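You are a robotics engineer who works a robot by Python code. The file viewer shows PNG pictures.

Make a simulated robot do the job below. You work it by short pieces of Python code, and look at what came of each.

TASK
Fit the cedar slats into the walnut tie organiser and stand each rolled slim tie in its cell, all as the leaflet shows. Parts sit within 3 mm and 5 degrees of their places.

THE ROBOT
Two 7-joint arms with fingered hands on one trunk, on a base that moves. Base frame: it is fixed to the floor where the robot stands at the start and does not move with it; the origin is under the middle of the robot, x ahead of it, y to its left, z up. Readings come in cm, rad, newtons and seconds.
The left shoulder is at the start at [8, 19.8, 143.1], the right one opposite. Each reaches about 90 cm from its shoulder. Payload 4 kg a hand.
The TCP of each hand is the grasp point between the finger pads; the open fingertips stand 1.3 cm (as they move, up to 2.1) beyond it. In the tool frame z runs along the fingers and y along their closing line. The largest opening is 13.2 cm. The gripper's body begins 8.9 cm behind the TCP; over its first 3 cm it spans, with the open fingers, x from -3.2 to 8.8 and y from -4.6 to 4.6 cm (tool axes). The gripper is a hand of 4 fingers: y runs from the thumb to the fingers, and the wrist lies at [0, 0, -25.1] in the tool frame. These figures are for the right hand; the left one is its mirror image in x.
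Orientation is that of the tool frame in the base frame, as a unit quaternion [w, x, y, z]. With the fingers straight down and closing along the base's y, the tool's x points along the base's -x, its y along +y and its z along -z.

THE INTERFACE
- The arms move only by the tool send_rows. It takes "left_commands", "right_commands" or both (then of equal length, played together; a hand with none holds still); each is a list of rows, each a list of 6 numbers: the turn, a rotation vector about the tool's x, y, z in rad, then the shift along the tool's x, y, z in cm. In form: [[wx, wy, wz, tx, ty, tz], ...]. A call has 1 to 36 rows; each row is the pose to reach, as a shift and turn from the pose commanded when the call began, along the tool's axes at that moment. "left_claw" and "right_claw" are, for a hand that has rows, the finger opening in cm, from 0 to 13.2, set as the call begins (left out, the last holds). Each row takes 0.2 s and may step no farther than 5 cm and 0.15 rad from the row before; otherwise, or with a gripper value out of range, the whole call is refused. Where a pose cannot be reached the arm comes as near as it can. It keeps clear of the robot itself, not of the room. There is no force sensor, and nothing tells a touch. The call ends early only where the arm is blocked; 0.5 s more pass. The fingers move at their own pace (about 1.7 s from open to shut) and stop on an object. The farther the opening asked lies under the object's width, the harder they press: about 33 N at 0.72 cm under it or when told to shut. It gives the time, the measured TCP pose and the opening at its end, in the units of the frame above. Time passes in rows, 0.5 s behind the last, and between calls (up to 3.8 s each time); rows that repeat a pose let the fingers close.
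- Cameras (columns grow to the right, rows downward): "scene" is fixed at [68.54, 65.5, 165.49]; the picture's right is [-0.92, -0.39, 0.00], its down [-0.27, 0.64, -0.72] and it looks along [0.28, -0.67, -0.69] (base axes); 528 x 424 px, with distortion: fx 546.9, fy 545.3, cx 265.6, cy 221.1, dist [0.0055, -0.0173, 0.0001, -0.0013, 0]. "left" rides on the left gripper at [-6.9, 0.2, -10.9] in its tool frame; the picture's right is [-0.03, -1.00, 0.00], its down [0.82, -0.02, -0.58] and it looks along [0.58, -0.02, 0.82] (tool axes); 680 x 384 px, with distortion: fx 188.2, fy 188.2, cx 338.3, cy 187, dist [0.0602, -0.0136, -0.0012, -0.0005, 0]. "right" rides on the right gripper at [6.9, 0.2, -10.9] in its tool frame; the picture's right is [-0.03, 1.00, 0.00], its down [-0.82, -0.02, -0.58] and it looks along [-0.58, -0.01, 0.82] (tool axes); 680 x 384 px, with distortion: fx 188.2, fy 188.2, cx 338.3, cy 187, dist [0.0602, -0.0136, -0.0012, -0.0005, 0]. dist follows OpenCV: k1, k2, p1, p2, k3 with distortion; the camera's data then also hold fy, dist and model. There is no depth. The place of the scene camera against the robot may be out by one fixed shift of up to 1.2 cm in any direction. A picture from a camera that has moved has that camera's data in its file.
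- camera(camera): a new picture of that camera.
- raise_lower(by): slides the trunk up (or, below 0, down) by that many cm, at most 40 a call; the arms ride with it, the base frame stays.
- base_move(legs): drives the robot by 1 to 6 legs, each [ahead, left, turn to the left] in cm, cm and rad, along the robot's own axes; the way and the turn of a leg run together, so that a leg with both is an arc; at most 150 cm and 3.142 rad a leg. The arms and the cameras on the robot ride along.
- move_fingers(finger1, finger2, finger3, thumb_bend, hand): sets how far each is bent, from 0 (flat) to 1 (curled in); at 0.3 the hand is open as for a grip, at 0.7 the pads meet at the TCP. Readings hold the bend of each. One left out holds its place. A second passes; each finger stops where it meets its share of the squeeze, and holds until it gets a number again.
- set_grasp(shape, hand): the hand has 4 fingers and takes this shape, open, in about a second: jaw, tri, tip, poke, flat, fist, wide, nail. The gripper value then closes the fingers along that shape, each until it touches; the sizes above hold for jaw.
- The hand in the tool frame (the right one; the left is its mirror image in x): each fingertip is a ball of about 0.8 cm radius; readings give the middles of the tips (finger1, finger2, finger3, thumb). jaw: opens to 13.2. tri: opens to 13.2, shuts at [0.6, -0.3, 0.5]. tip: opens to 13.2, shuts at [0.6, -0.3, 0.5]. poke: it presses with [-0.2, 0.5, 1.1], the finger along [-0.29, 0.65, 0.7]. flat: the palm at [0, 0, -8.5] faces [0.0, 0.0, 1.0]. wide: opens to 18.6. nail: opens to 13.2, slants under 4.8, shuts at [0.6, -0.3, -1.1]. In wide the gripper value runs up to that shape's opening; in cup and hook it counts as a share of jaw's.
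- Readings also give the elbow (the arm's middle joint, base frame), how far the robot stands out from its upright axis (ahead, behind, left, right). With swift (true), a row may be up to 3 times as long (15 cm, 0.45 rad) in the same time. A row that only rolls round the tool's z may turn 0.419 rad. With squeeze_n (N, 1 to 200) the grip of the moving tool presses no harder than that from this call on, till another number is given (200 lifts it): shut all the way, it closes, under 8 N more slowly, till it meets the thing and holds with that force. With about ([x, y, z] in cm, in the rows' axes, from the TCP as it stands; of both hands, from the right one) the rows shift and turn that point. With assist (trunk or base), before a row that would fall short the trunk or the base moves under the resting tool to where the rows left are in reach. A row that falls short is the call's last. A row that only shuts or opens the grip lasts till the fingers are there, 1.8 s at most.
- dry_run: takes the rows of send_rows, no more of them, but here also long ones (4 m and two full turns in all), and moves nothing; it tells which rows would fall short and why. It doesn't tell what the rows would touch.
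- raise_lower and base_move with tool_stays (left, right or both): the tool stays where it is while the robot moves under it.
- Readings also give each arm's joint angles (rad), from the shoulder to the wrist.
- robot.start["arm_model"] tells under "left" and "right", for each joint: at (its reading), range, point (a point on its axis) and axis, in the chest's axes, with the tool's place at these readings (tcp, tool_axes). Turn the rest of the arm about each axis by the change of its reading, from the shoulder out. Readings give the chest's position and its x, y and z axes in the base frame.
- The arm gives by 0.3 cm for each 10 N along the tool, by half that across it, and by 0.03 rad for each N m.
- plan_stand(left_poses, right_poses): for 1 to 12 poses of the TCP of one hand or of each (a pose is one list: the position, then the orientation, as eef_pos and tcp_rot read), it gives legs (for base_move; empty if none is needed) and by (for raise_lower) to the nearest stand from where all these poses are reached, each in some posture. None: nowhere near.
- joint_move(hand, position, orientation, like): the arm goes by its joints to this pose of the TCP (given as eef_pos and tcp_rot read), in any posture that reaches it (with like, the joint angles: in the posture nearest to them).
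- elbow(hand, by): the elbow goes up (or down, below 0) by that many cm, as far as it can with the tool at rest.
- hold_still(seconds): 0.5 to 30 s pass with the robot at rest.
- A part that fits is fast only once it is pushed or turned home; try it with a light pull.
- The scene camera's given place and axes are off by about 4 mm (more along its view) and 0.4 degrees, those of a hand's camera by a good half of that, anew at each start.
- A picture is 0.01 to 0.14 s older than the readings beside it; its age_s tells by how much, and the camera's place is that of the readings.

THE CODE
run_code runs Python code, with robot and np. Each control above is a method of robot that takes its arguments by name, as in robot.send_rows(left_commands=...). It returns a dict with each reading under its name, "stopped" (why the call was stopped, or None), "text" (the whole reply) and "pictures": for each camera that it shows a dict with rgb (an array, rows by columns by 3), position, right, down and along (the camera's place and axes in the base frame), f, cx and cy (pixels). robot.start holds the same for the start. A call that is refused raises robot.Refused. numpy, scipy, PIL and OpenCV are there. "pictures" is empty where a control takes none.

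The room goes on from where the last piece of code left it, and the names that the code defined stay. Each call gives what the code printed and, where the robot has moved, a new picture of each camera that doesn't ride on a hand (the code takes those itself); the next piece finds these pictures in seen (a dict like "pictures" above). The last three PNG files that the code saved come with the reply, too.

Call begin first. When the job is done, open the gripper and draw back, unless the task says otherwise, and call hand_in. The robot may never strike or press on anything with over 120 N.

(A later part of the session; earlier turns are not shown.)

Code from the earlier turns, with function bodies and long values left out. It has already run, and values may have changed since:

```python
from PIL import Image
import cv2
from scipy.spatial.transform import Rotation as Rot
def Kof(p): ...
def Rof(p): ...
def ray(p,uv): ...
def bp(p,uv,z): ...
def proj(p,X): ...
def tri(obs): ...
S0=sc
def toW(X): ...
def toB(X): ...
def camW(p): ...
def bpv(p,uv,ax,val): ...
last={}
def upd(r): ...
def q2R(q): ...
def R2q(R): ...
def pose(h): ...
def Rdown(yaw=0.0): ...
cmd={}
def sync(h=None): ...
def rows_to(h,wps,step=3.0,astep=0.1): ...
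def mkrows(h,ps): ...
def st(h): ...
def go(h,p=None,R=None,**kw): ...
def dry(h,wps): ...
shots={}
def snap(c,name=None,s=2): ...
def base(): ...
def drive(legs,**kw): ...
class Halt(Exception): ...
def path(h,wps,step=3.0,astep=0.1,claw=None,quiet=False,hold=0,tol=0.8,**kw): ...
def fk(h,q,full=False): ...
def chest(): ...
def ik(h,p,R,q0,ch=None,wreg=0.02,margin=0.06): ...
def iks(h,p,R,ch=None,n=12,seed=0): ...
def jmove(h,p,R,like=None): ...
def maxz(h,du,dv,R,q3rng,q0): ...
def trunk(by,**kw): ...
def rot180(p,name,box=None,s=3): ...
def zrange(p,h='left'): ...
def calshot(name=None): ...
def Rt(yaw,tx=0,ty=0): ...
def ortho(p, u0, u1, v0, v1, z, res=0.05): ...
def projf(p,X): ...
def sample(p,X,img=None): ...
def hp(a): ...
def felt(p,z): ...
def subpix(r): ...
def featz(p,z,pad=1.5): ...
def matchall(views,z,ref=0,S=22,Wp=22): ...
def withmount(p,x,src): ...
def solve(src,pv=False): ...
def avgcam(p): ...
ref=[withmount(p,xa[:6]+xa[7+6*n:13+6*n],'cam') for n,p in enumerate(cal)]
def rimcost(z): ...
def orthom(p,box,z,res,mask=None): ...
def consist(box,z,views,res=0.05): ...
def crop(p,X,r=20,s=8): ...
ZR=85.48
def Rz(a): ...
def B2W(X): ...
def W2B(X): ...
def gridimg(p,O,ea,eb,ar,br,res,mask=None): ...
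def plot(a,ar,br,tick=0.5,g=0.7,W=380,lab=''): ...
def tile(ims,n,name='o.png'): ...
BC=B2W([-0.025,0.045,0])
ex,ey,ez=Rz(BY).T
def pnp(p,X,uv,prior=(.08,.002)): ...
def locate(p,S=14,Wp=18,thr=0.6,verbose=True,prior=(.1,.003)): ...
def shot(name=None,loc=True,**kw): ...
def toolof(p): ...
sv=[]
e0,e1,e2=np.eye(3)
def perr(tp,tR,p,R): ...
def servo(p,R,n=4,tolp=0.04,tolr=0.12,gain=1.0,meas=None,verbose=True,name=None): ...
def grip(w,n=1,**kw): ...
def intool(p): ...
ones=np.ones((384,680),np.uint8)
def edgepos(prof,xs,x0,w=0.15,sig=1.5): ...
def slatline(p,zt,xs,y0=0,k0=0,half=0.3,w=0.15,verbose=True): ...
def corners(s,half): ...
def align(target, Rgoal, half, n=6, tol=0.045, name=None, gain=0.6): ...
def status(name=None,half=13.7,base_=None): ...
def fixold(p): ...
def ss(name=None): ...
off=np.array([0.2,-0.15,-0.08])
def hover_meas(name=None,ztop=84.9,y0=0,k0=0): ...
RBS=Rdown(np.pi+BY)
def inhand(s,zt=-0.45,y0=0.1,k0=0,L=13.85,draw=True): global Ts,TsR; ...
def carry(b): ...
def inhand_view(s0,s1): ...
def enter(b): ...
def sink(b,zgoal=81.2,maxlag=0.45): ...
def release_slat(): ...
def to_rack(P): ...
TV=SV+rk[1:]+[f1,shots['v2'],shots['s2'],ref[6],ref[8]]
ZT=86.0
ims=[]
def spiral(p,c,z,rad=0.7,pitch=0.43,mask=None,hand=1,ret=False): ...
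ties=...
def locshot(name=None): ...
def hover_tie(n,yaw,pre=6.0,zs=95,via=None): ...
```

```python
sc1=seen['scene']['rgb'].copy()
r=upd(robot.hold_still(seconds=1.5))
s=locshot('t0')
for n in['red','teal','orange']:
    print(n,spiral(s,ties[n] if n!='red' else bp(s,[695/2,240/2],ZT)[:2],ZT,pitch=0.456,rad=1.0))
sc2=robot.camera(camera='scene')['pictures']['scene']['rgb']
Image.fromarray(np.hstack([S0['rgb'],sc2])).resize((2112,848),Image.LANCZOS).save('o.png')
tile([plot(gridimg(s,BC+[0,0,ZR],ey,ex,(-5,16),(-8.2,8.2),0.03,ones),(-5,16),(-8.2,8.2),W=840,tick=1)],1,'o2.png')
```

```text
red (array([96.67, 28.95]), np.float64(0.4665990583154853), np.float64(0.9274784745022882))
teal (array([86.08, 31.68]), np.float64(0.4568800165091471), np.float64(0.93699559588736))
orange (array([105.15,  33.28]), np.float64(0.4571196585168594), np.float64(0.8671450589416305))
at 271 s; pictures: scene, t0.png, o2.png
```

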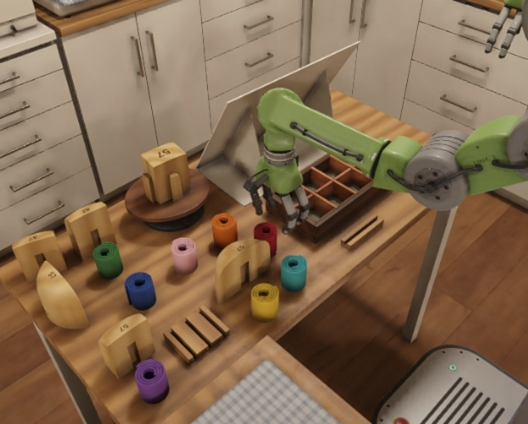

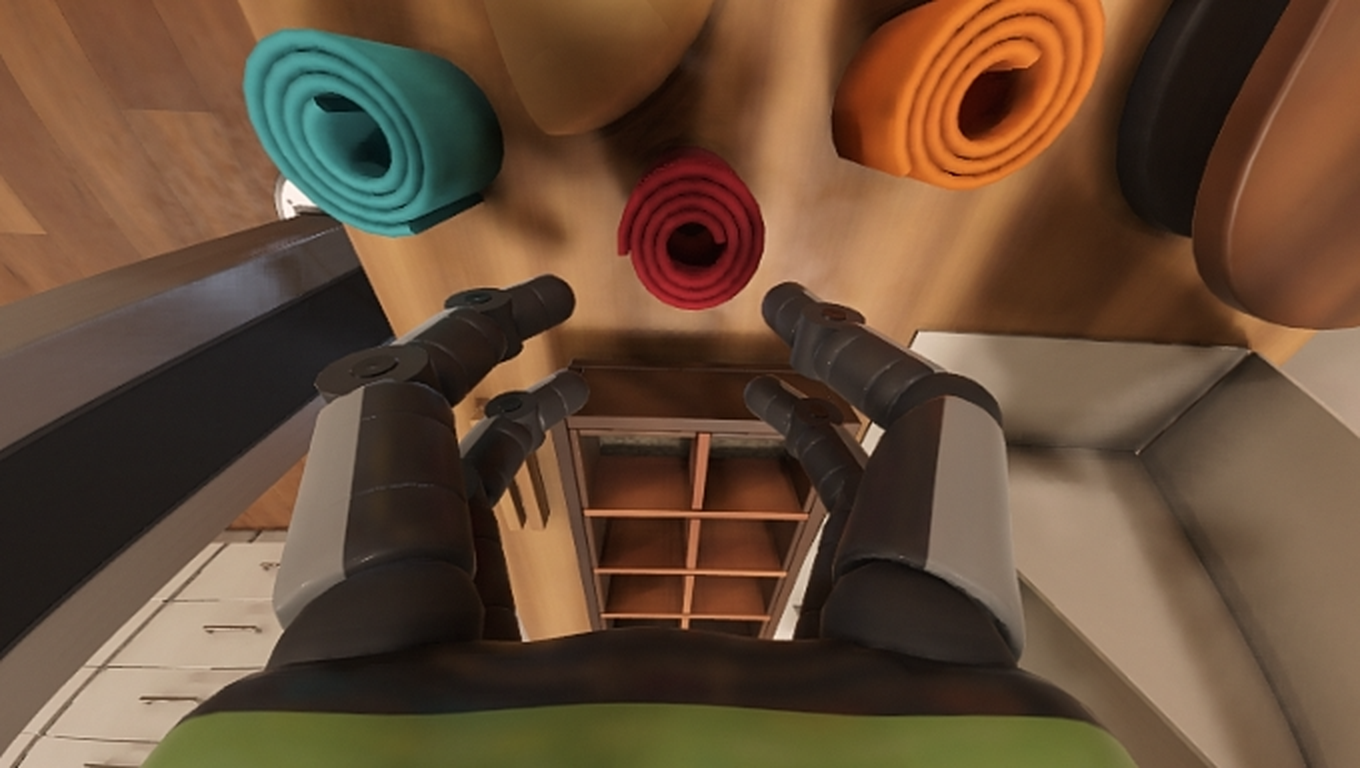

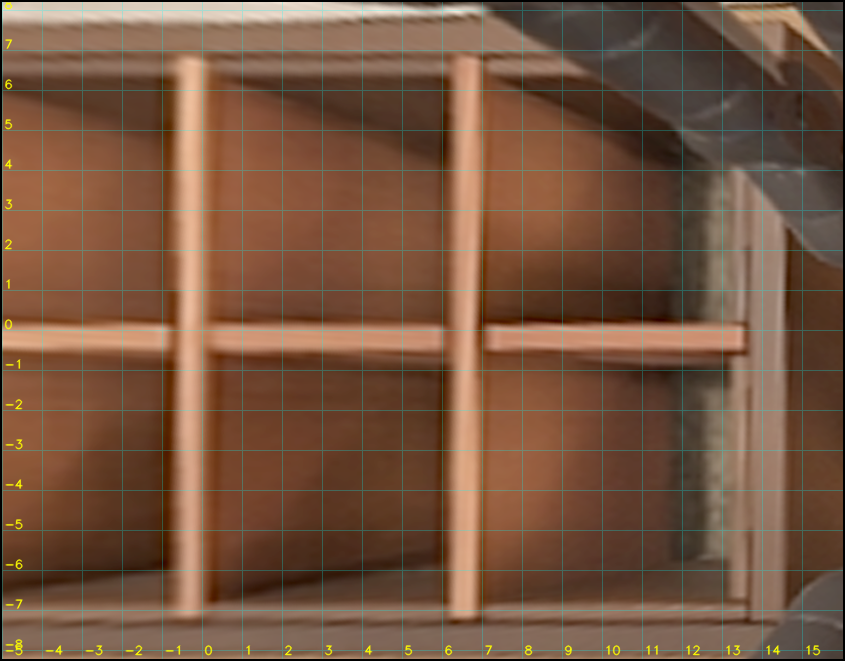

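```python
ties['red']=(96.72,29.0)
x,tp=hover_tie('red',np.radians(105),zs=90)
tile([plot(gridimg(shots[k],[92.6,0,0],e1,e2,(28,48),(80,92),0.04),(28,48),(80,92),W=700,tick=1) for k in('v0','s2')],2)
```

```text
red centre [96.82 28.96] pitch 0.459 q 0.94 nloc 0 tcp [96.73 29.07 89.04] tilt [-0.02 -0.01 -0.24] open 5.98
red centre [96.89 28.91] pitch 0.461 q 0.95 nloc 0 tcp [96.87 28.95 87.68]
left p=[96.81 28.98 87.62] err=[-0.21  0.25  0.14] rerr=[ 0.   -0.   -0.29] open=5.98 q=[0.223, -0.065, 0.684, 0.998, 2.492, 1.976, -0.609] elb=[ 66.68  22.53 115.1 ] chestz=143.21
at 274 s; pictures: scene, t0.png, o.png
```

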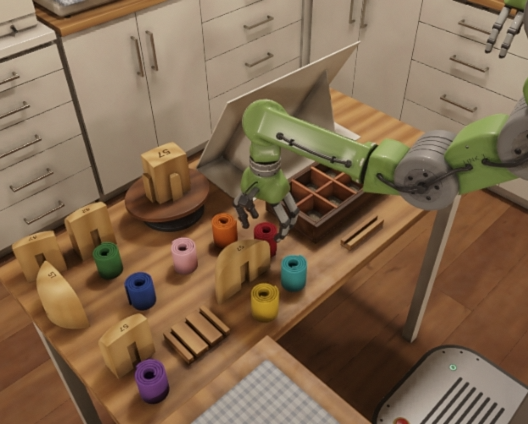

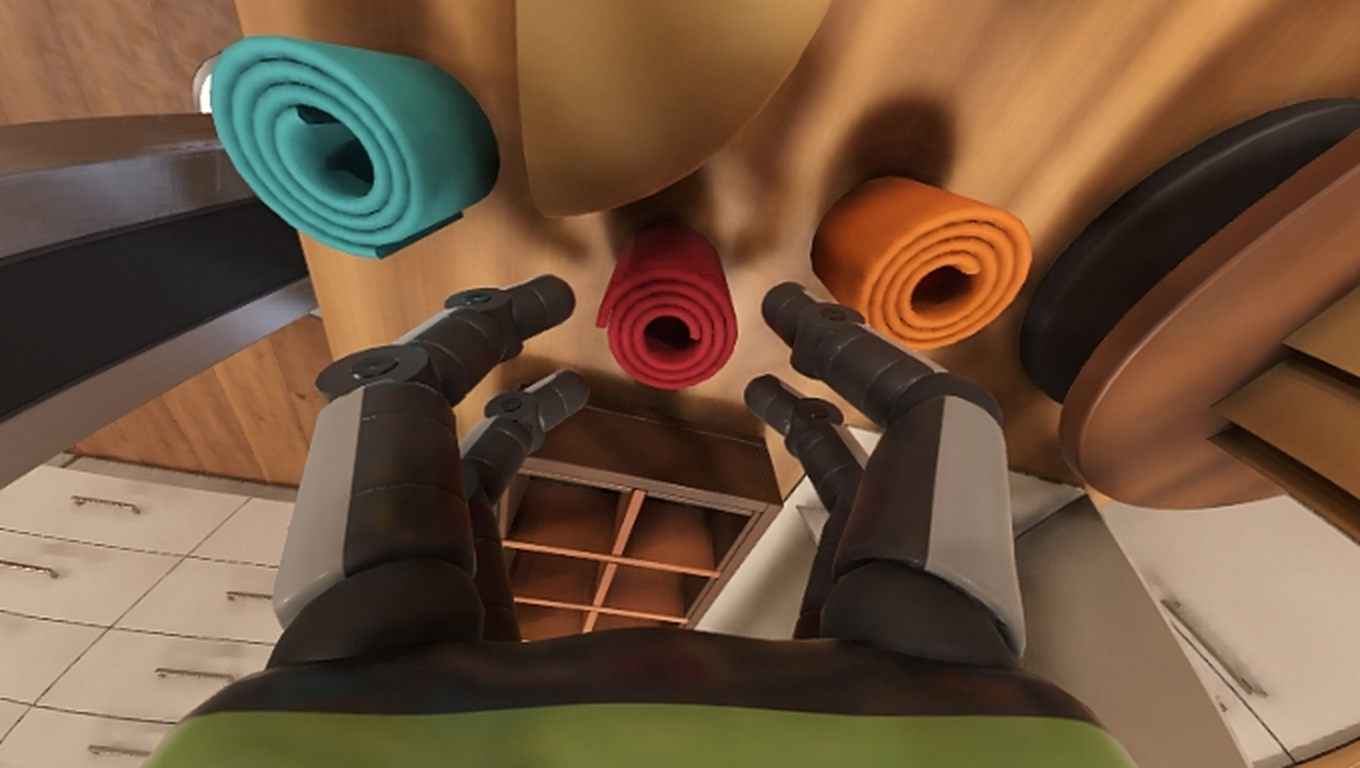

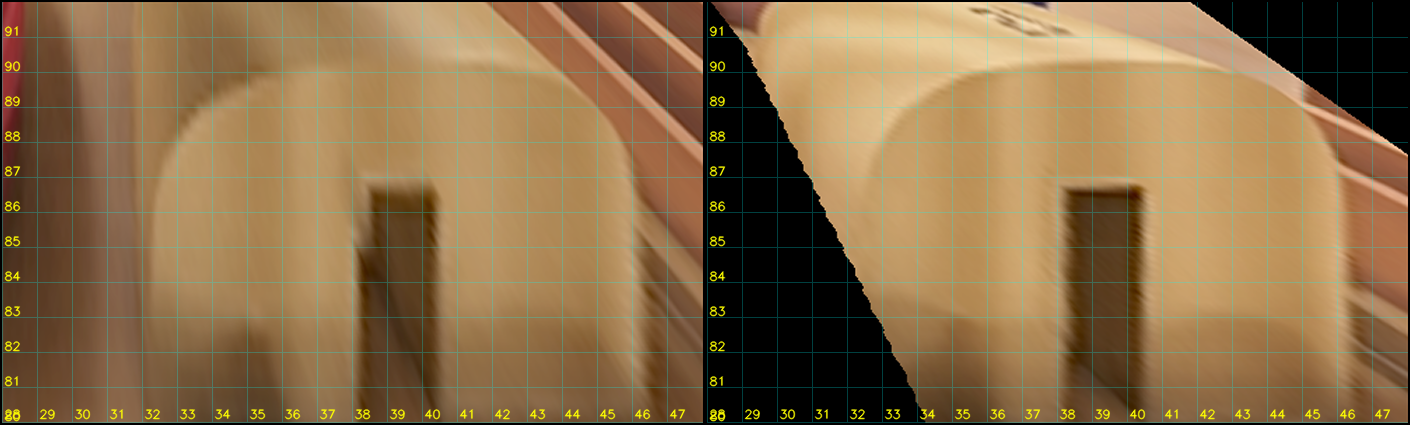

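```python
def tie_in_hand(s,z0=-0.1,c=(0,0),P0=0.457):
    q=intool(s);x,pit,sc=spiral(q,c,z0,pitch=P0,hand=-1,rad=0.8)
    return x,pit,sc
def take_tie(x,tp,zg=85.9,sq=10):
    go('left',cmd['left'][0]+np.r_[x-tp[:2],zg-tp[2]],step=0.6,hold=1,quiet=True)
    s=locshot();zt=toolof(s)[0][2]-ZT;print('before',tie_in_hand(s,zt),'zt',round(zt,2))
    grip(0,3,squeeze_n=sq)
    s=locshot('t1');print('closed',tie_in_hand(s,zt),toolof(s)[0])
    go('left',cmd['left'][0]+[0,0,1.0],step=0.5,quiet=True)
    go('left',cmd['left'][0]+[0,0,2.0],step=1.0,hold=2,quiet=True)
    s=locshot('t2');print('lifted',tie_in_hand(s,zt),last['left_opening'],last['left_fingertips'])
    return zt
zt=take_tie(x,tp)
```

```text
before (array([-0.11,  0.05]), np.float64(0.45562019428550815), np.float64(0.952663426052934)) zt -0.13
open 3.95 [[-1.81, 2.67, 0.47], [1.8, 2.59, 0.46], [1.86, -2.68, 0.46], [-1.85, -2.69, 0.5]]
closed (array([-0.06,  0.01]), np.float64(0.45340202871066687), np.float64(0.9459852809290252)) [96.85 28.87 85.76]
lifted (array([-0.06,  0.  ]), np.float64(0.45495826699714287), np.float64(0.9411119349337318)) 3.94 [[-1.81, 2.67, 0.47], [1.8, 2.59, 0.46], [1.86, -2.68, 0.46], [-1.85, -2.69, 0.5]]
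at 278 s; pictures: scene, t1.png, t2.png
```

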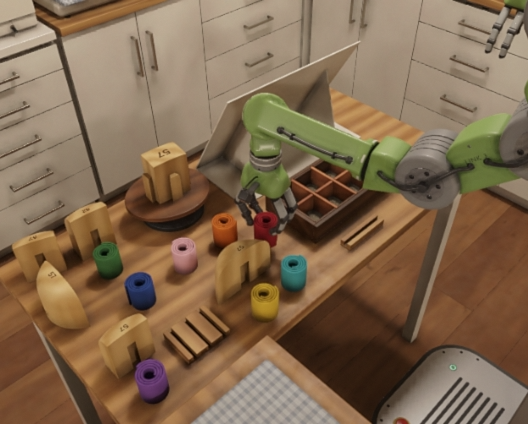

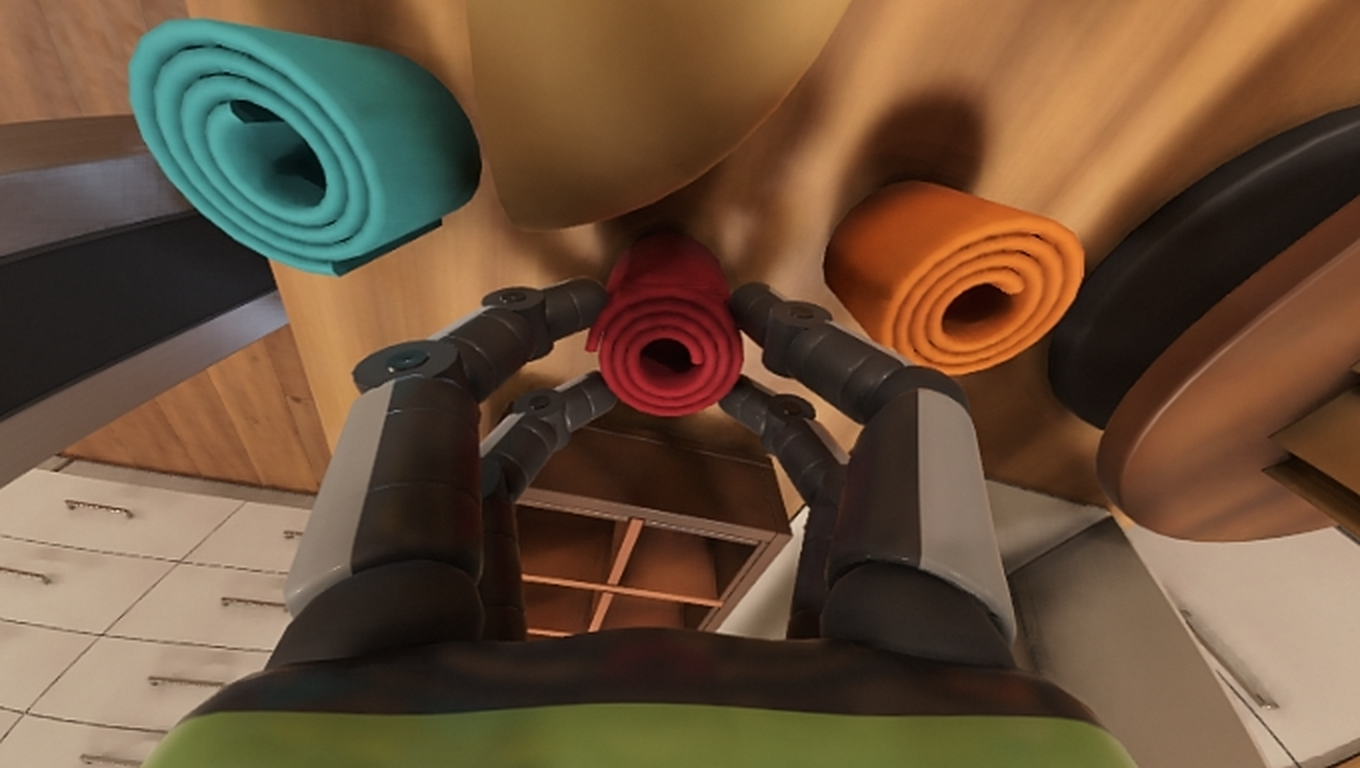

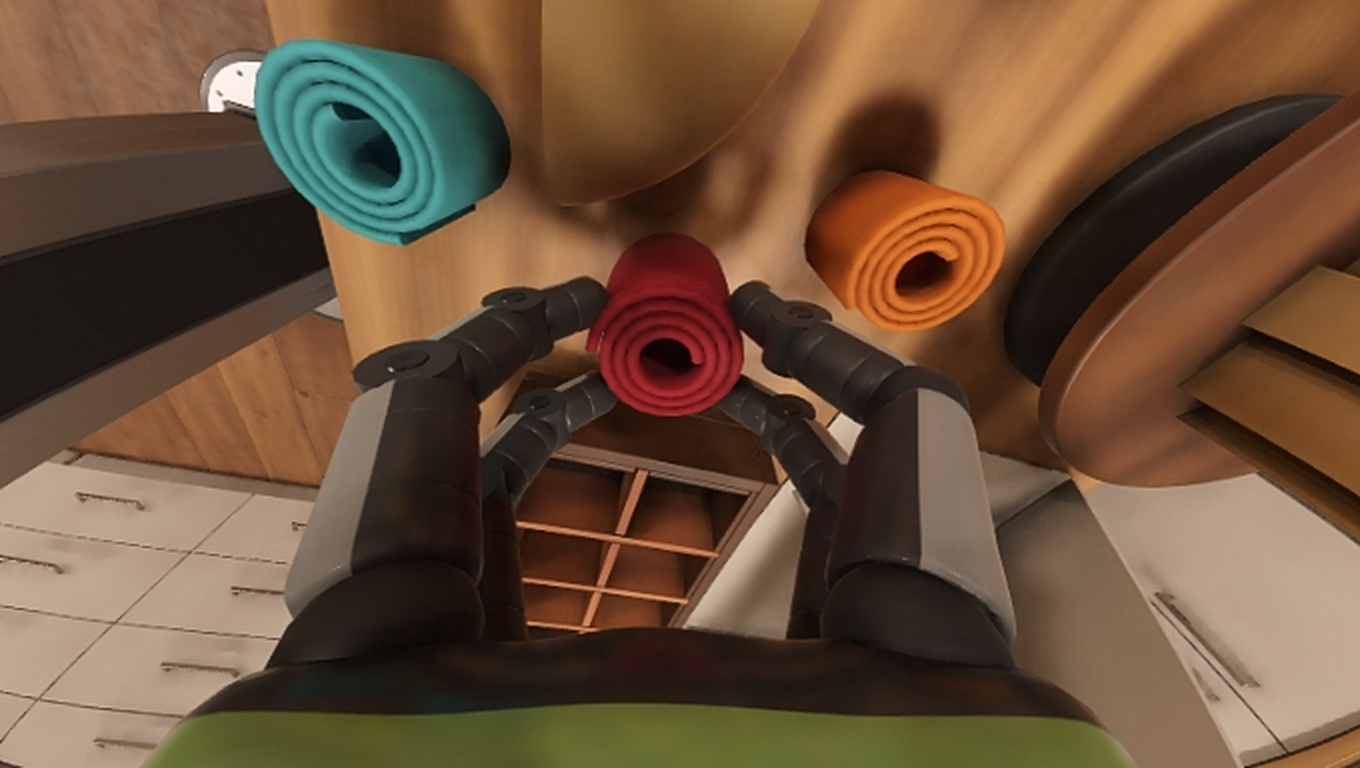

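```python
CELL=dict(red=(-3.43,-10.24),orange=(-3.43,-3.41),yellow=(-3.43,3.41),green=(-3.43,10.24),teal=(3.43,-10.24),blue=(3.43,-3.41),purple=(3.43,3.41),pink=(3.43,10.24))
def tie_err(n,zt,name=None):
    s=locshot(name);x,pit,sc=tie_in_hand(s,zt);assert sc>0.5,sc
    tp,tR=toolof(s);top=tp+tR@[x[0],x[1],zt];bot=tp+tR@[x[0],x[1],zt+5.35]
    T=B2W([*CELL[n],0]);e=T[:2]-(top+bot)[:2]/2
    print(' ',n,'nloc',s['nloc'],'inhand',x,round(pit,3),'err',e,'tcpz',round(tp[2],2),'botz',round(bot[2],2),'tilt',np.degrees(Rot.from_matrix(RBS@tR.T).as_rotvec()),'lag',round(tp[2]-cmd['left'][0][2],2))
    return e,tp,tR
def put_tie(n,zt,via=None,zs=93.5,zrel=86.85):
    T=B2W([*CELL[n],0])
    path('left',[(np.r_[cmd['left'][0][:2],zs],None)]+(via or [])+[(T+[0,0,max(93.5,zs-2)]+off,RBS)],step=2.5,astep=0.1,quiet=True)
    go('left',T+[0,0,92.6]+off,RBS,hold=2,quiet=True)
    for z in(90.3,88.0,zrel+0.25):
        e,tp,tR=tie_err(n,zt);assert np.abs(e).max()<0.8
        assert tp[2]-cmd['left'][0][2]<0.45
        go('left',cmd['left'][0]+np.r_[e*0.8,0],hold=0,quiet=True) if np.abs(e).max()>0.2 else None
        go('left',cmd['left'][0]+np.r_[e*(0 if np.abs(e).max()>0.2 else 0.8),z-tp[2]],step=0.6,hold=1,quiet=True)
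    for i in range(3):
        e,tp,tR=tie_err(n,zt,'u0')
        if np.abs(e).max()<0.07 and abs(tp[2]-zrel)<0.07: break
        if i<2: go('left',cmd['left'][0]+np.r_[e*0.7,max(-0.35,zrel-tp[2])],step=0.2,hold=1,quiet=True)
def let_tie(n):
    grip(5.0,3)
    s=locshot('u1');x,pit,q=spiral(s,B2W([*CELL[n],0])[:2],86.55,pitch=0.457);print('  released err',W2B([*x,0])[:2]-CELL[n],round(pit,3),round(q,2))
    go('left',cmd['left'][0]+[0,0,1.6],step=0.5,quiet=True)
    go('left',cmd['left'][0]+[0,0,4.5],step=1.5,claw=6,hold=2,quiet=True)
    s=locshot('u2');x,pit,q=spiral(s,B2W([*CELL[n],0])[:2],86.55,pitch=0.457);print('  final err',W2B([*x,0])[:2]-CELL[n],round(pit,3),round(q,2),'nloc',s['nloc'])
put_tie('red',zt)
```

```text
red nloc 14 inhand [-0.05 -0.03] 0.459 err [0.09 0.01] tcpz 92.75 botz 87.54 tilt [0.11 0.36 0.26] lag 0.23
  red nloc 0 inhand [-0.05 -0.02] 0.461 err [-0.03  0.02] tcpz 90.24 botz 85.03 tilt [0.03 0.32 0.27] lag 0.17
  red nloc 0 inhand [-0.04 -0.02] 0.465 err [-0.02 -0.07] tcpz 87.98 botz 82.76 tilt [-0.09  0.33  0.28] lag 0.15
  red nloc 0 inhand [-0.04 -0.02] 0.465 err [-0.13 -0.03] tcpz 87.12 botz 81.9 tilt [-0.03  0.36  0.26] lag 0.17
  red nloc 0 inhand [-0.01 -0.03] 0.468 err [-0.05  0.02] tcpz 87.06 botz 81.85 tilt [0.   0.41 0.19] lag 0.38
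  red nloc 0 inhand [-0.   -0.03] 0.466 err [-0.06  0.05] tcpz 87.03 botz 81.82 tilt [0.01 0.41 0.19] lag 0.56
at 290 s; pictures: scene, u0.png
```

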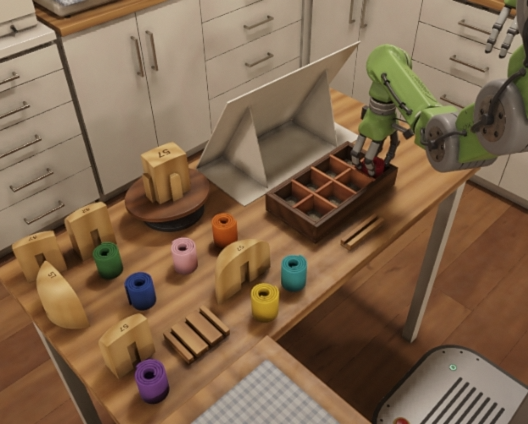

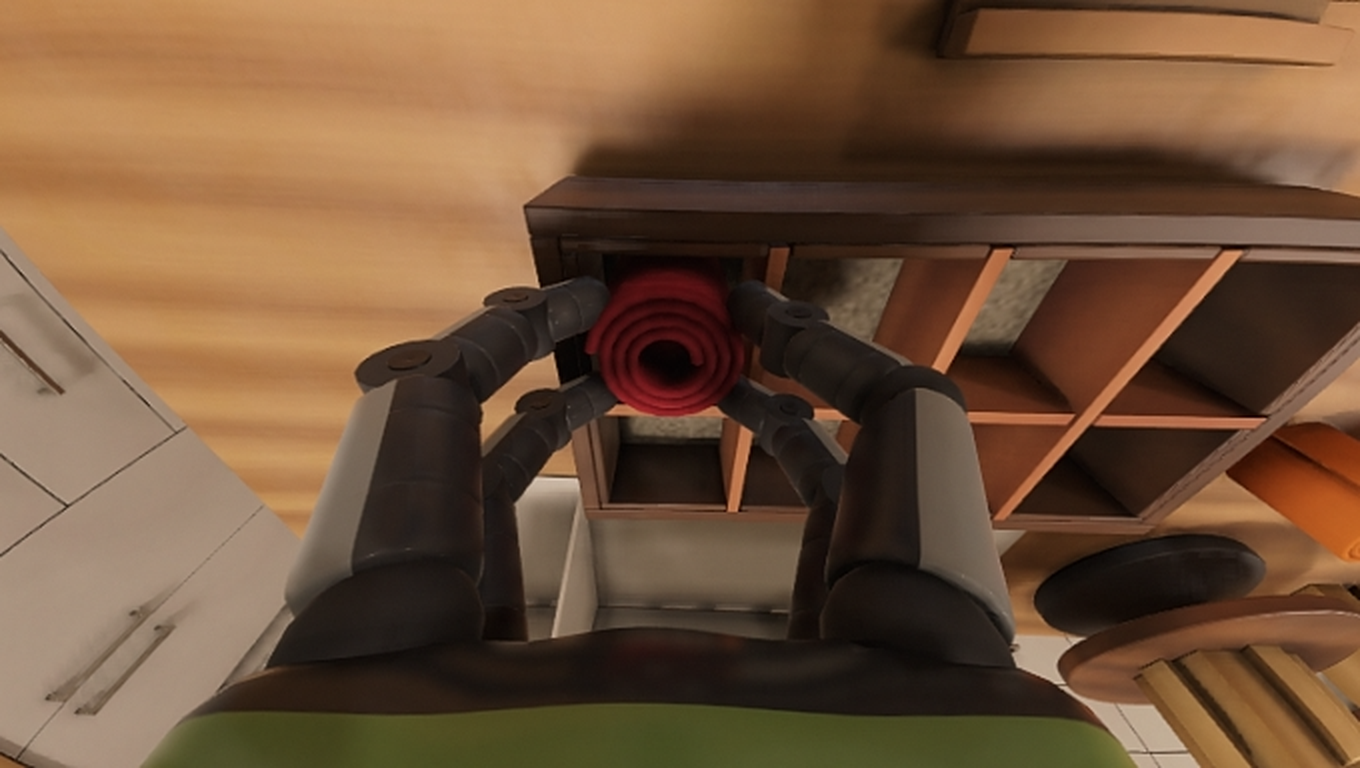

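```python
go('left',cmd['left'][0]+[0,0,0.48],step=0.25,hold=1,quiet=True);tie_err('red',zt)
let_tie('red')
```

```text
red nloc 0 inhand [-0.04 -0.02] 0.466 err [ 0.03 -0.03] tcpz 87.15 botz 81.93 tilt [-0.    0.3   0.24] lag 0.2
open 5.0 [[-1.86, 3.28, 0.54], [1.86, 3.14, 0.52], [1.72, -3.28, 0.49], [-1.78, -3.15, 0.5]]
  released err [0.34 0.02] 0.495 0.92
  final err [ 0.17 -0.03] 0.478 0.95 nloc 21
at 295 s; pictures: scene, u1.png, u2.png
```

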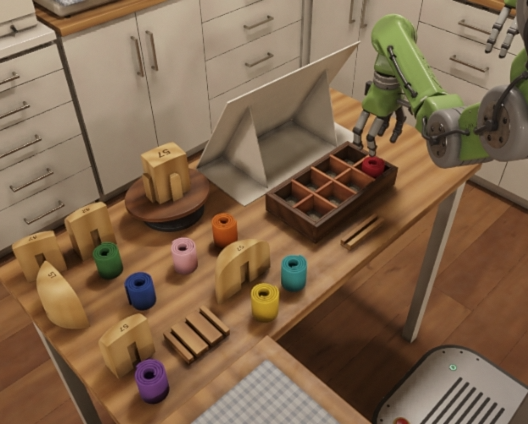

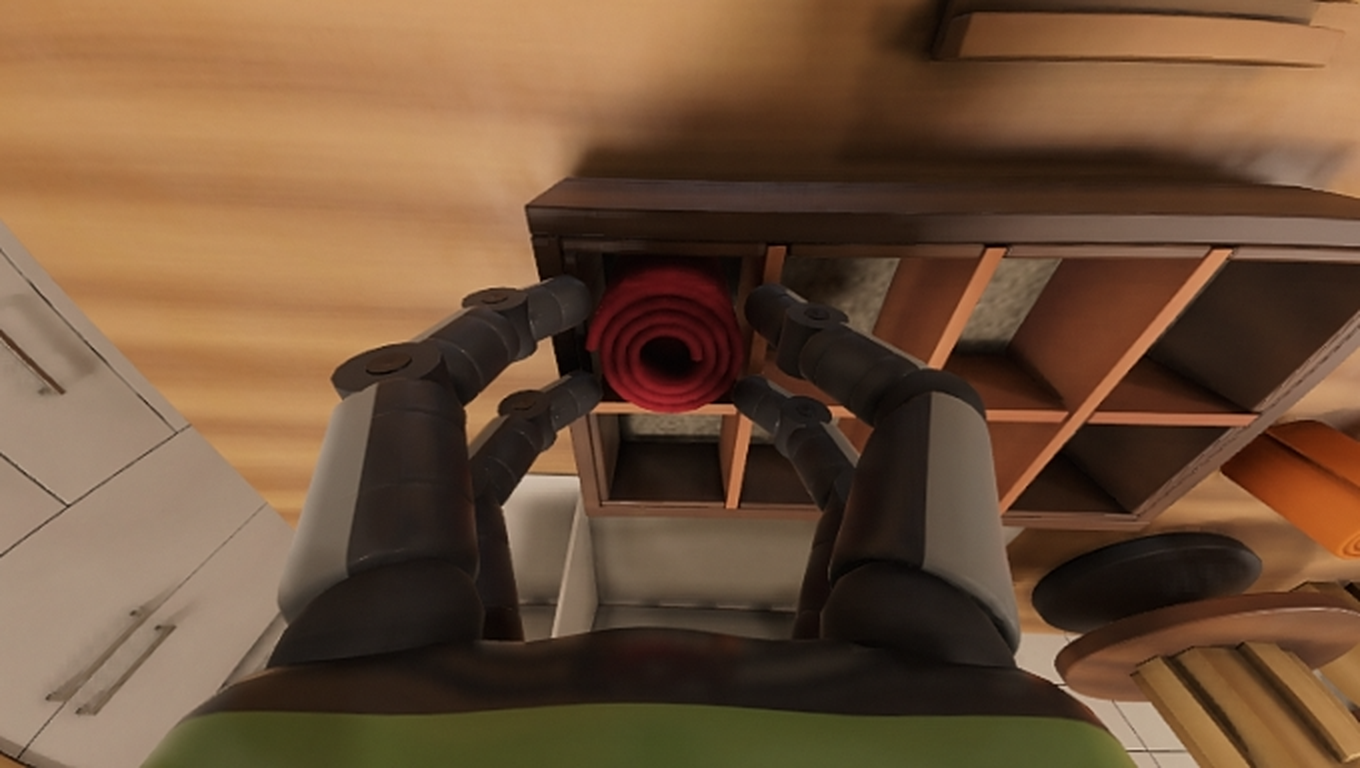

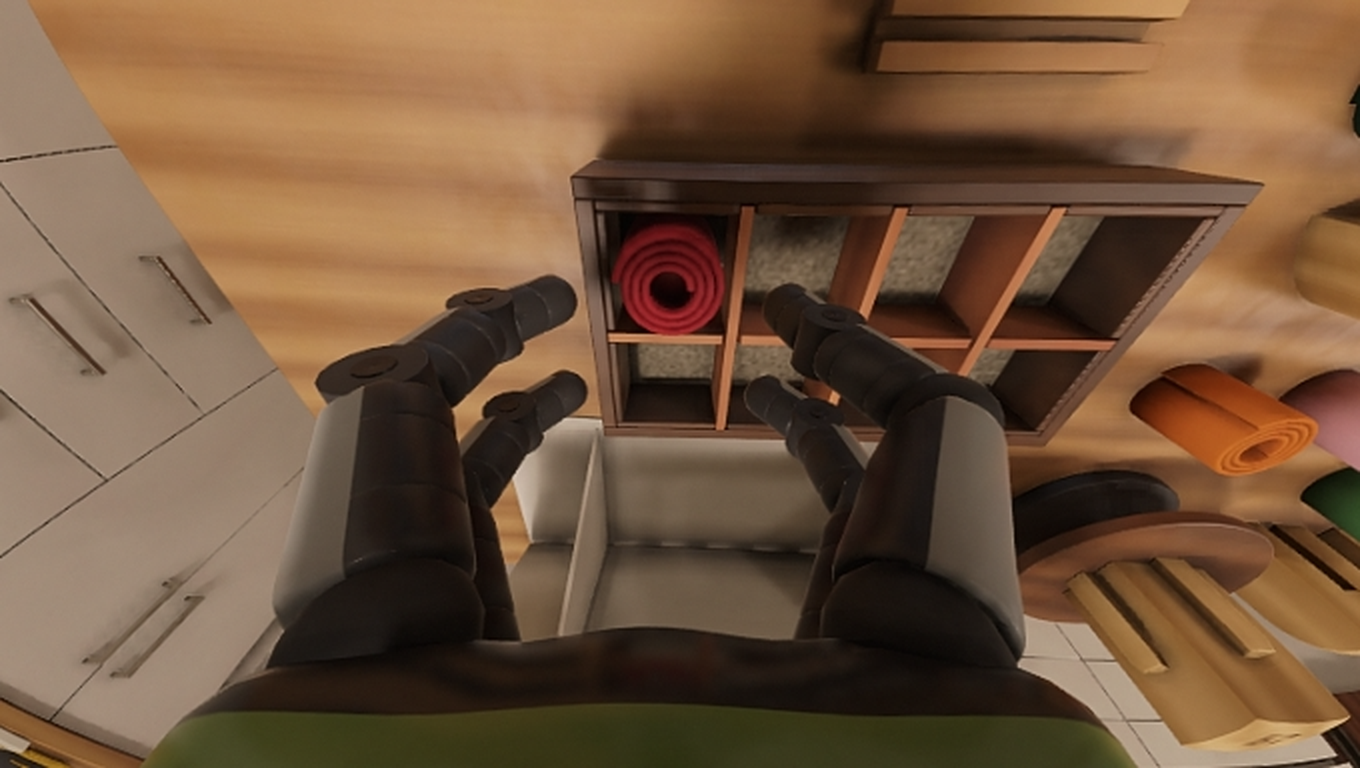

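```python
def tie_tri(views,c,z0=86.9):
    obs=[]
    for s in views:
        x,pit,q=spiral(s,c,z0,pitch=0.46,rad=0.9)
        if q>0.6: obs.append((s,proj(s,[*x,z0])))
    X,e=tri(obs);return X,e
Tr=B2W([*CELL['red'],0])
vs=[shots['u2']]
go('left',Tr+[1,3,94],Rdown(np.pi/2),hold=2,quiet=True);vs.append(locshot('w1'))
go('left',Tr+[0,5,94],Rdown(0.3),hold=2,quiet=True);vs.append(locshot('w2'))
print([v['nloc'] for v in vs])
X,e=tie_tri(vs,Tr[:2]);print(W2B(X)-[*CELL['red'],0],e)
for z in np.arange(79.8,80.8,.1): print(round(z,1),round(float(consist((80,88,-20,-6),z,ref+sv+vs)),3),end='; ')
```

```text
[21, 32, 44]
[-0.06 -0.04 87.14] [0.24, 0.31, 0.15]
79.8 0.095; 79.9 0.096; 80.0 0.096; 80.1 0.096; 80.2 0.095; 80.3 0.096; 80.4 0.099; 80.5 0.101; 80.6 0.103; 80.7 0.104;
at 302 s; pictures: scene, w1.png, w2.png
```

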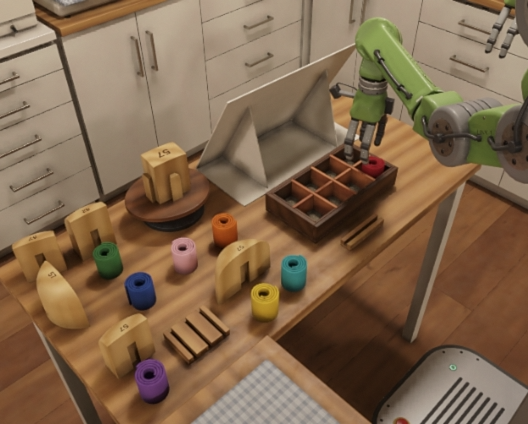

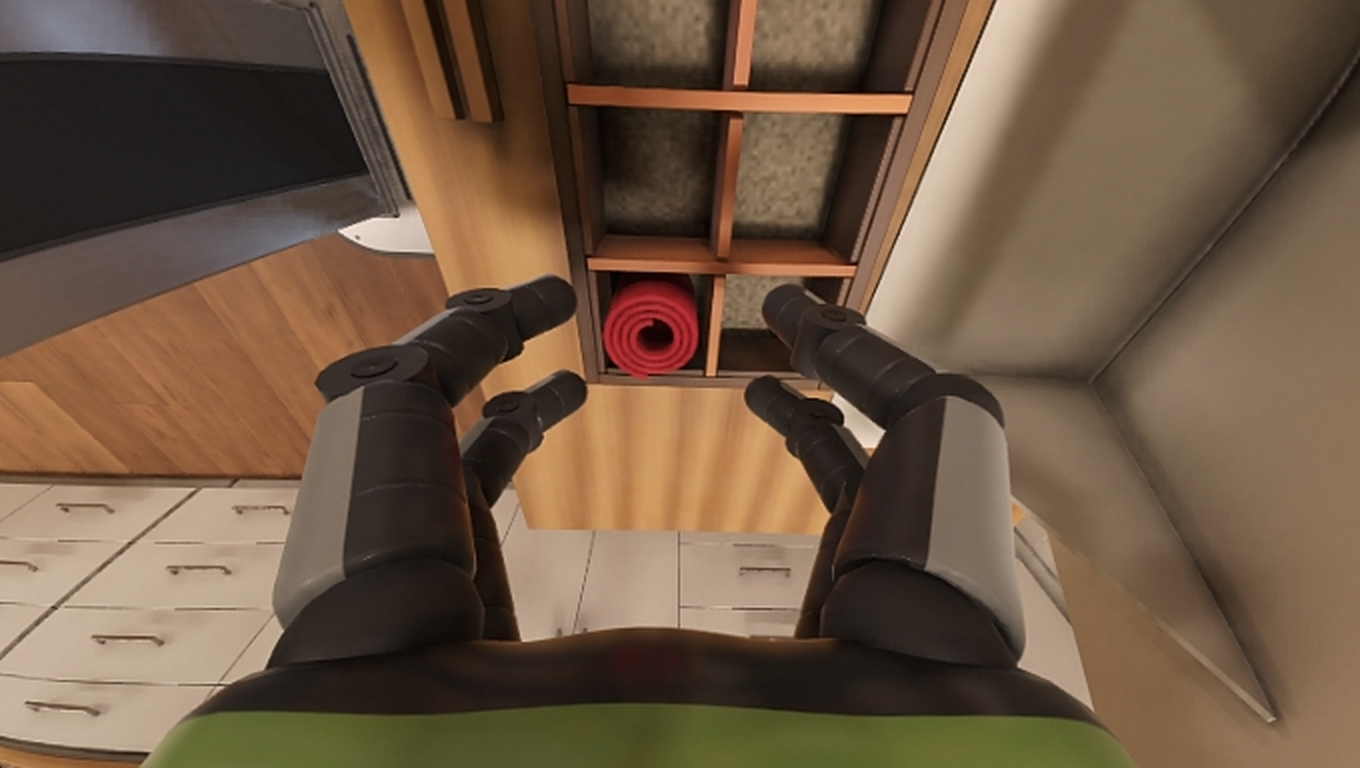

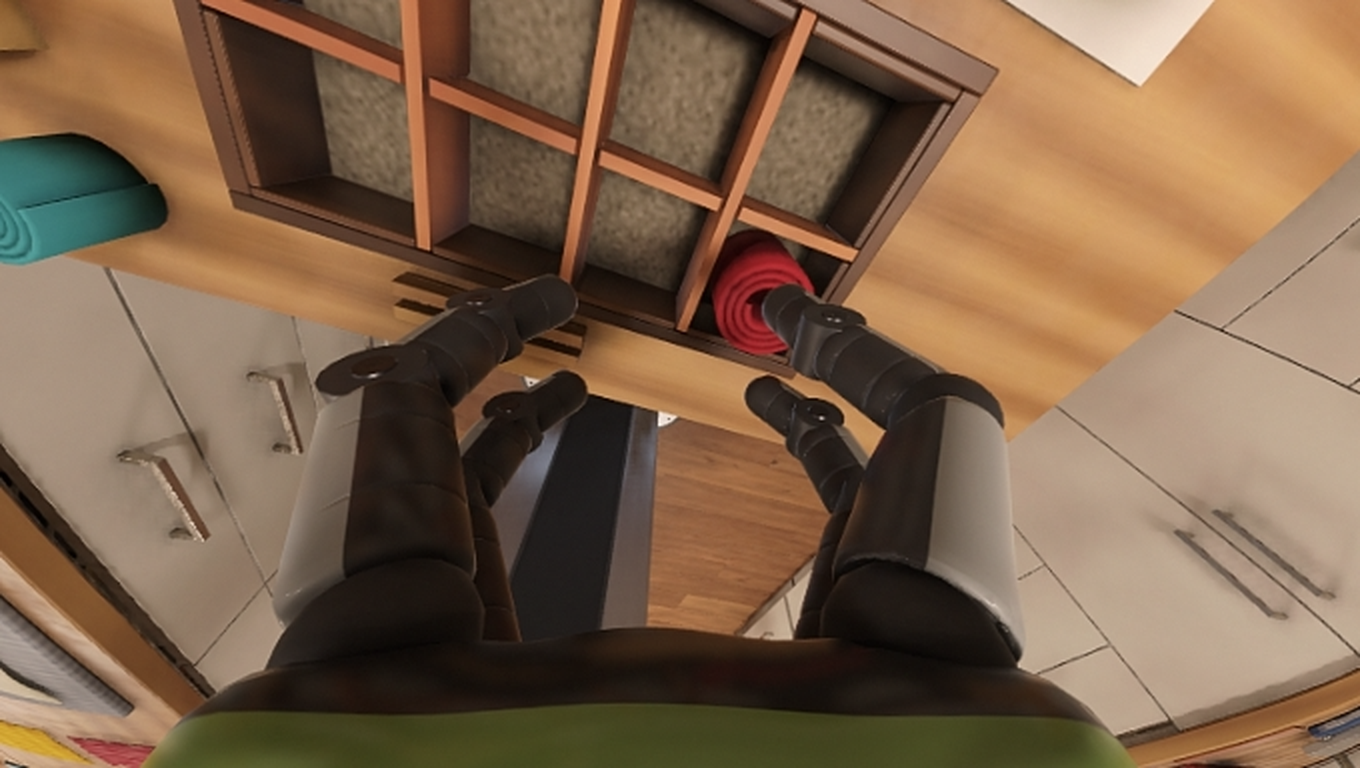

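```python
HT=5.95;ZTB=87.14
def tie_err(n,zt,name=None):
    s=locshot(name);x,pit,sc=tie_in_hand(s,zt);assert sc>0.5,sc
    tp,tR=toolof(s);top=tp+tR@[x[0],x[1],zt];bot=tp+tR@[x[0],x[1],zt+HT]
    T=B2W([*CELL[n],0]);e=T[:2]-(top+bot)[:2]/2
    print(' ',n,'nloc',s['nloc'],'inhand',x,round(pit,3),'err',e,'tcpz',round(tp[2],2),'botz',round(bot[2],2),'tilt',np.degrees(Rot.from_matrix(RBS@tR.T).as_rotvec()),'lag',round(tp[2]-cmd['left'][0][2],2))
    return e,tp,tR
def put_tie(n,zt,via=None,zs=95):
    T=B2W([*CELL[n],0]);zrel=ZTB+zt
    path('left',[(np.r_[cmd['left'][0][:2],zs],None)]+(via or [])+[(T+[0,0,95]+off,RBS)],step=2.5,astep=0.1,quiet=True)
    go('left',T+[0,0,92.8]+off,RBS,hold=2,step=1.5,quiet=True)
    for z in(90.3,88.0,zrel+0.25):
        e,tp,tR=tie_err(n,zt);assert np.abs(e).max()<0.8
        assert tp[2]-cmd['left'][0][2]<0.5
        big=np.abs(e).max()>0.2
        if big: go('left',cmd['left'][0]+np.r_[e*0.8,0],hold=0,quiet=True)
        go('left',cmd['left'][0]+np.r_[e*(0 if big else 0.7),z-tp[2]],step=0.6,hold=1,quiet=True)
    e,tp,tR=tie_err(n,zt)
    if np.abs(e).max()>0.1:
        go('left',cmd['left'][0]+np.r_[e*0.7,0],hold=1,quiet=True);e,tp,tR=tie_err(n,zt)
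    go('left',cmd['left'][0]+np.r_[e*0.4,np.clip(zrel-0.03-tp[2],-0.45,0)],step=0.2,hold=1,quiet=True)
    tie_err(n,zt,'u0')
def let_tie(n):
    grip(5.0,3)
    s=locshot('u1');x,pit,q=spiral(s,B2W([*CELL[n],0])[:2],ZTB,pitch=0.457);print('  released err',W2B([*x,0])[:2]-CELL[n],round(pit,3),round(q,2))
    go('left',cmd['left'][0]+[0,0,1.8],step=0.6,quiet=True)
    go('left',cmd['left'][0]+[0,0,4.5],step=1.5,claw=6,hold=2,quiet=True)
    s=locshot('u2');x,pit,q=spiral(s,B2W([*CELL[n],0])[:2],ZTB,pitch=0.457);print('  final err',W2B([*x,0])[:2]-CELL[n],round(pit,3),round(q,2),'nloc',s['nloc'])
def hover_tie(n,yaw,pre=6.0,zs=95,via=None):
    R=Rdown(yaw);c=np.array([*ties[n],0])
    wp=[(np.r_[cmd['left'][0][:2],zs],None)]+(via or [])+[(c+[0,0,zs]+off,R)]
    path('left',wp,claw=pre,quiet=True,step=3.5,astep=0.13,hold=1)
    s=locshot('t0');x,pit,q=spiral(s,ties[n],ZT,pitch=0.456);print(n,'from above',x,round(q,2));assert q>0.5
    go('left',c+[0,0,89.0]+off,R,step=2,hold=2,quiet=True)
    s=locshot('t0');x,pit,q=spiral(s,ties[n],ZT,pitch=0.456);tp,tR=toolof(s)
    print(n,'centre',x,'pitch',round(pit,3),'q',round(q,2),'nloc',s['nloc'],'tcp',tp,'tilt',np.degrees(Rot.from_matrix(tR@R.T).as_rotvec()),'open',last['left_opening'])
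    assert q>0.5
    go('left',cmd['left'][0]+np.r_[x-tp[:2],87.7-tp[2]],step=1,hold=2,quiet=True)
    s=locshot('t0');x,pit,q=spiral(s,x,ZT,pitch=0.456);tp,tR=toolof(s);assert q>0.5
    print(n,'centre',x,'pitch',round(pit,3),'q',round(q,2),'nloc',s['nloc'],'tcp',tp);print(st('left'))
    return x,tp
x,tp=hover_tie('orange',np.pi,via=[([96,12,95],Rdown(np.pi))])
```

```text
orange from above [105.27  33.29] 0.95
orange centre [105.33  33.29] pitch 0.468 q 0.93 nloc 0 tcp [105.53  33.42  89.15] tilt [-0.18 -0.07 -0.17] open 6.0
orange centre [105.26  33.3 ] pitch 0.465 q 0.92 nloc 0 tcp [105.14  33.29  87.71]
left p=[105.09  33.28  87.69] err=[-0.21  0.16  0.22] rerr=[-0.22 -0.04 -0.16] open=6.0 q=[0.272, 0.45, 0.265, 0.812, 2.564, 1.843, 0.717] elb=[ 75.34  25.1  117.88] chestz=143.34
at 310 s; pictures: scene, t0.png
```

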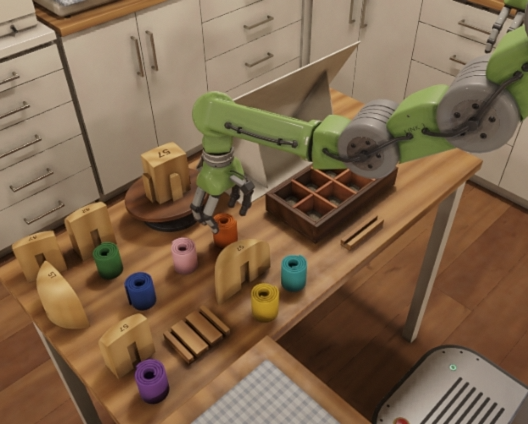

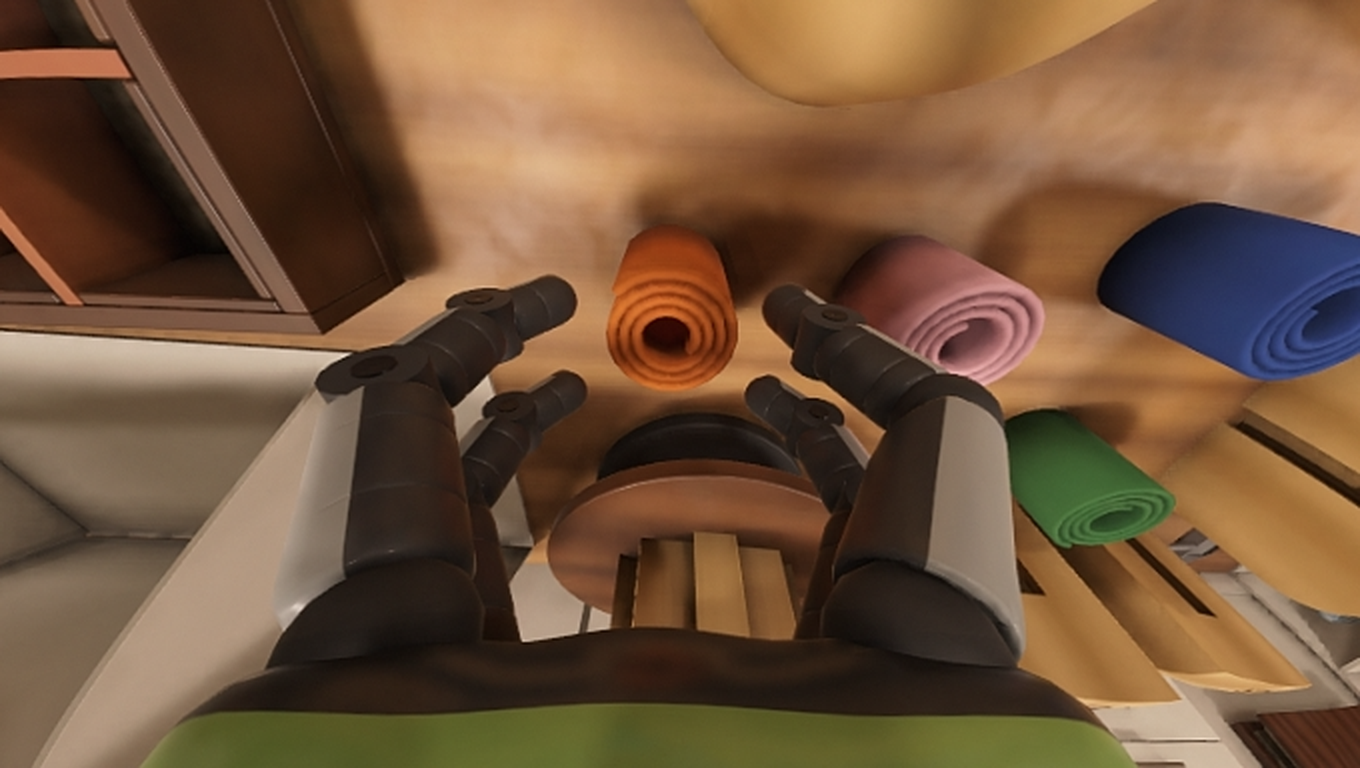

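```python
def let_tie(n,w=4.6):
    grip(w,3)
    s=locshot('u1');x,pit,q=spiral(s,B2W([*CELL[n],0])[:2],ZTB,pitch=0.457);print('  released err',W2B([*x,0])[:2]-CELL[n],round(pit,3),round(q,2))
    go('left',cmd['left'][0]+[0,0,1.8],step=0.6,quiet=True)
    go('left',cmd['left'][0]+[0,0,4.5],step=1.5,claw=6,hold=2,quiet=True)
    s=locshot('u2');x,pit,q=spiral(s,B2W([*CELL[n],0])[:2],ZTB,pitch=0.457);print('  final err',W2B([*x,0])[:2]-CELL[n],round(pit,3),round(q,2),'nloc',s['nloc'])
zt=take_tie(x,tp,zg=85.95)
assert 3.5<last['left_opening']<4.4
put_tie('orange',zt)
let_tie('orange')
```

```text
before (array([-0.07, -0.01]), np.float64(0.46040382511842204), np.float64(0.9215807743960571)) zt -0.14
open 3.82 [[-1.8, 2.56, 0.52], [1.8, 2.63, 0.46], [1.8, -2.75, 0.53], [-1.88, -2.56, 0.43]]
closed (array([-0.06, -0.01]), np.float64(0.46279757910818475), np.float64(0.934972892262484)) [105.39  33.31  85.86]
lifted (array([-0.06, -0.01]), np.float64(0.45931544150662695), np.float64(0.9317575759375026)) 3.82 [[-1.8, 2.56, 0.52], [1.8, 2.63, 0.46], [1.8, -2.75, 0.53], [-1.88, -2.56, 0.43]]
  orange nloc 0 inhand [-0.03 -0.01] 0.453 err [-0.04 -0.14] tcpz 93.04 botz 87.23 tilt [-0.08  0.03  0.16] lag 0.32
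  orange nloc 0 inhand [-0.04 -0.01] 0.455 err [0.06 0.04] tcpz 90.16 botz 84.35 tilt [-0.1   0.02  0.14] lag 0.18
  orange nloc 0 inhand [-0.03 -0.02] 0.458 err [0.01 0.06] tcpz 87.96 botz 82.15 tilt [-0.08  0.02  0.15] lag 0.14
  orange nloc 0 inhand [-0.03 -0.02] 0.461 err [-0.04  0.01] tcpz 87.35 botz 81.54 tilt [-0.1   0.04  0.21] lag 0.23
  orange nloc 0 inhand [-0.02 -0.02] 0.462 err [-0.05  0.07] tcpz 86.97 botz 81.16 tilt [-0.04  0.15  0.12] lag 0.23
open 4.49 [[-1.79, 2.95, 0.49], [1.75, 3.04, 0.5], [1.8, -3.02, 0.52], [-1.93, -2.9, 0.5]]
  released err [ 0.03 -0.  ] 0.463 0.92
  final err [ 0.05 -0.04] 0.457 0.95 nloc 20
at 329 s; pictures: scene, u0.png, u1.png, u2.png
```

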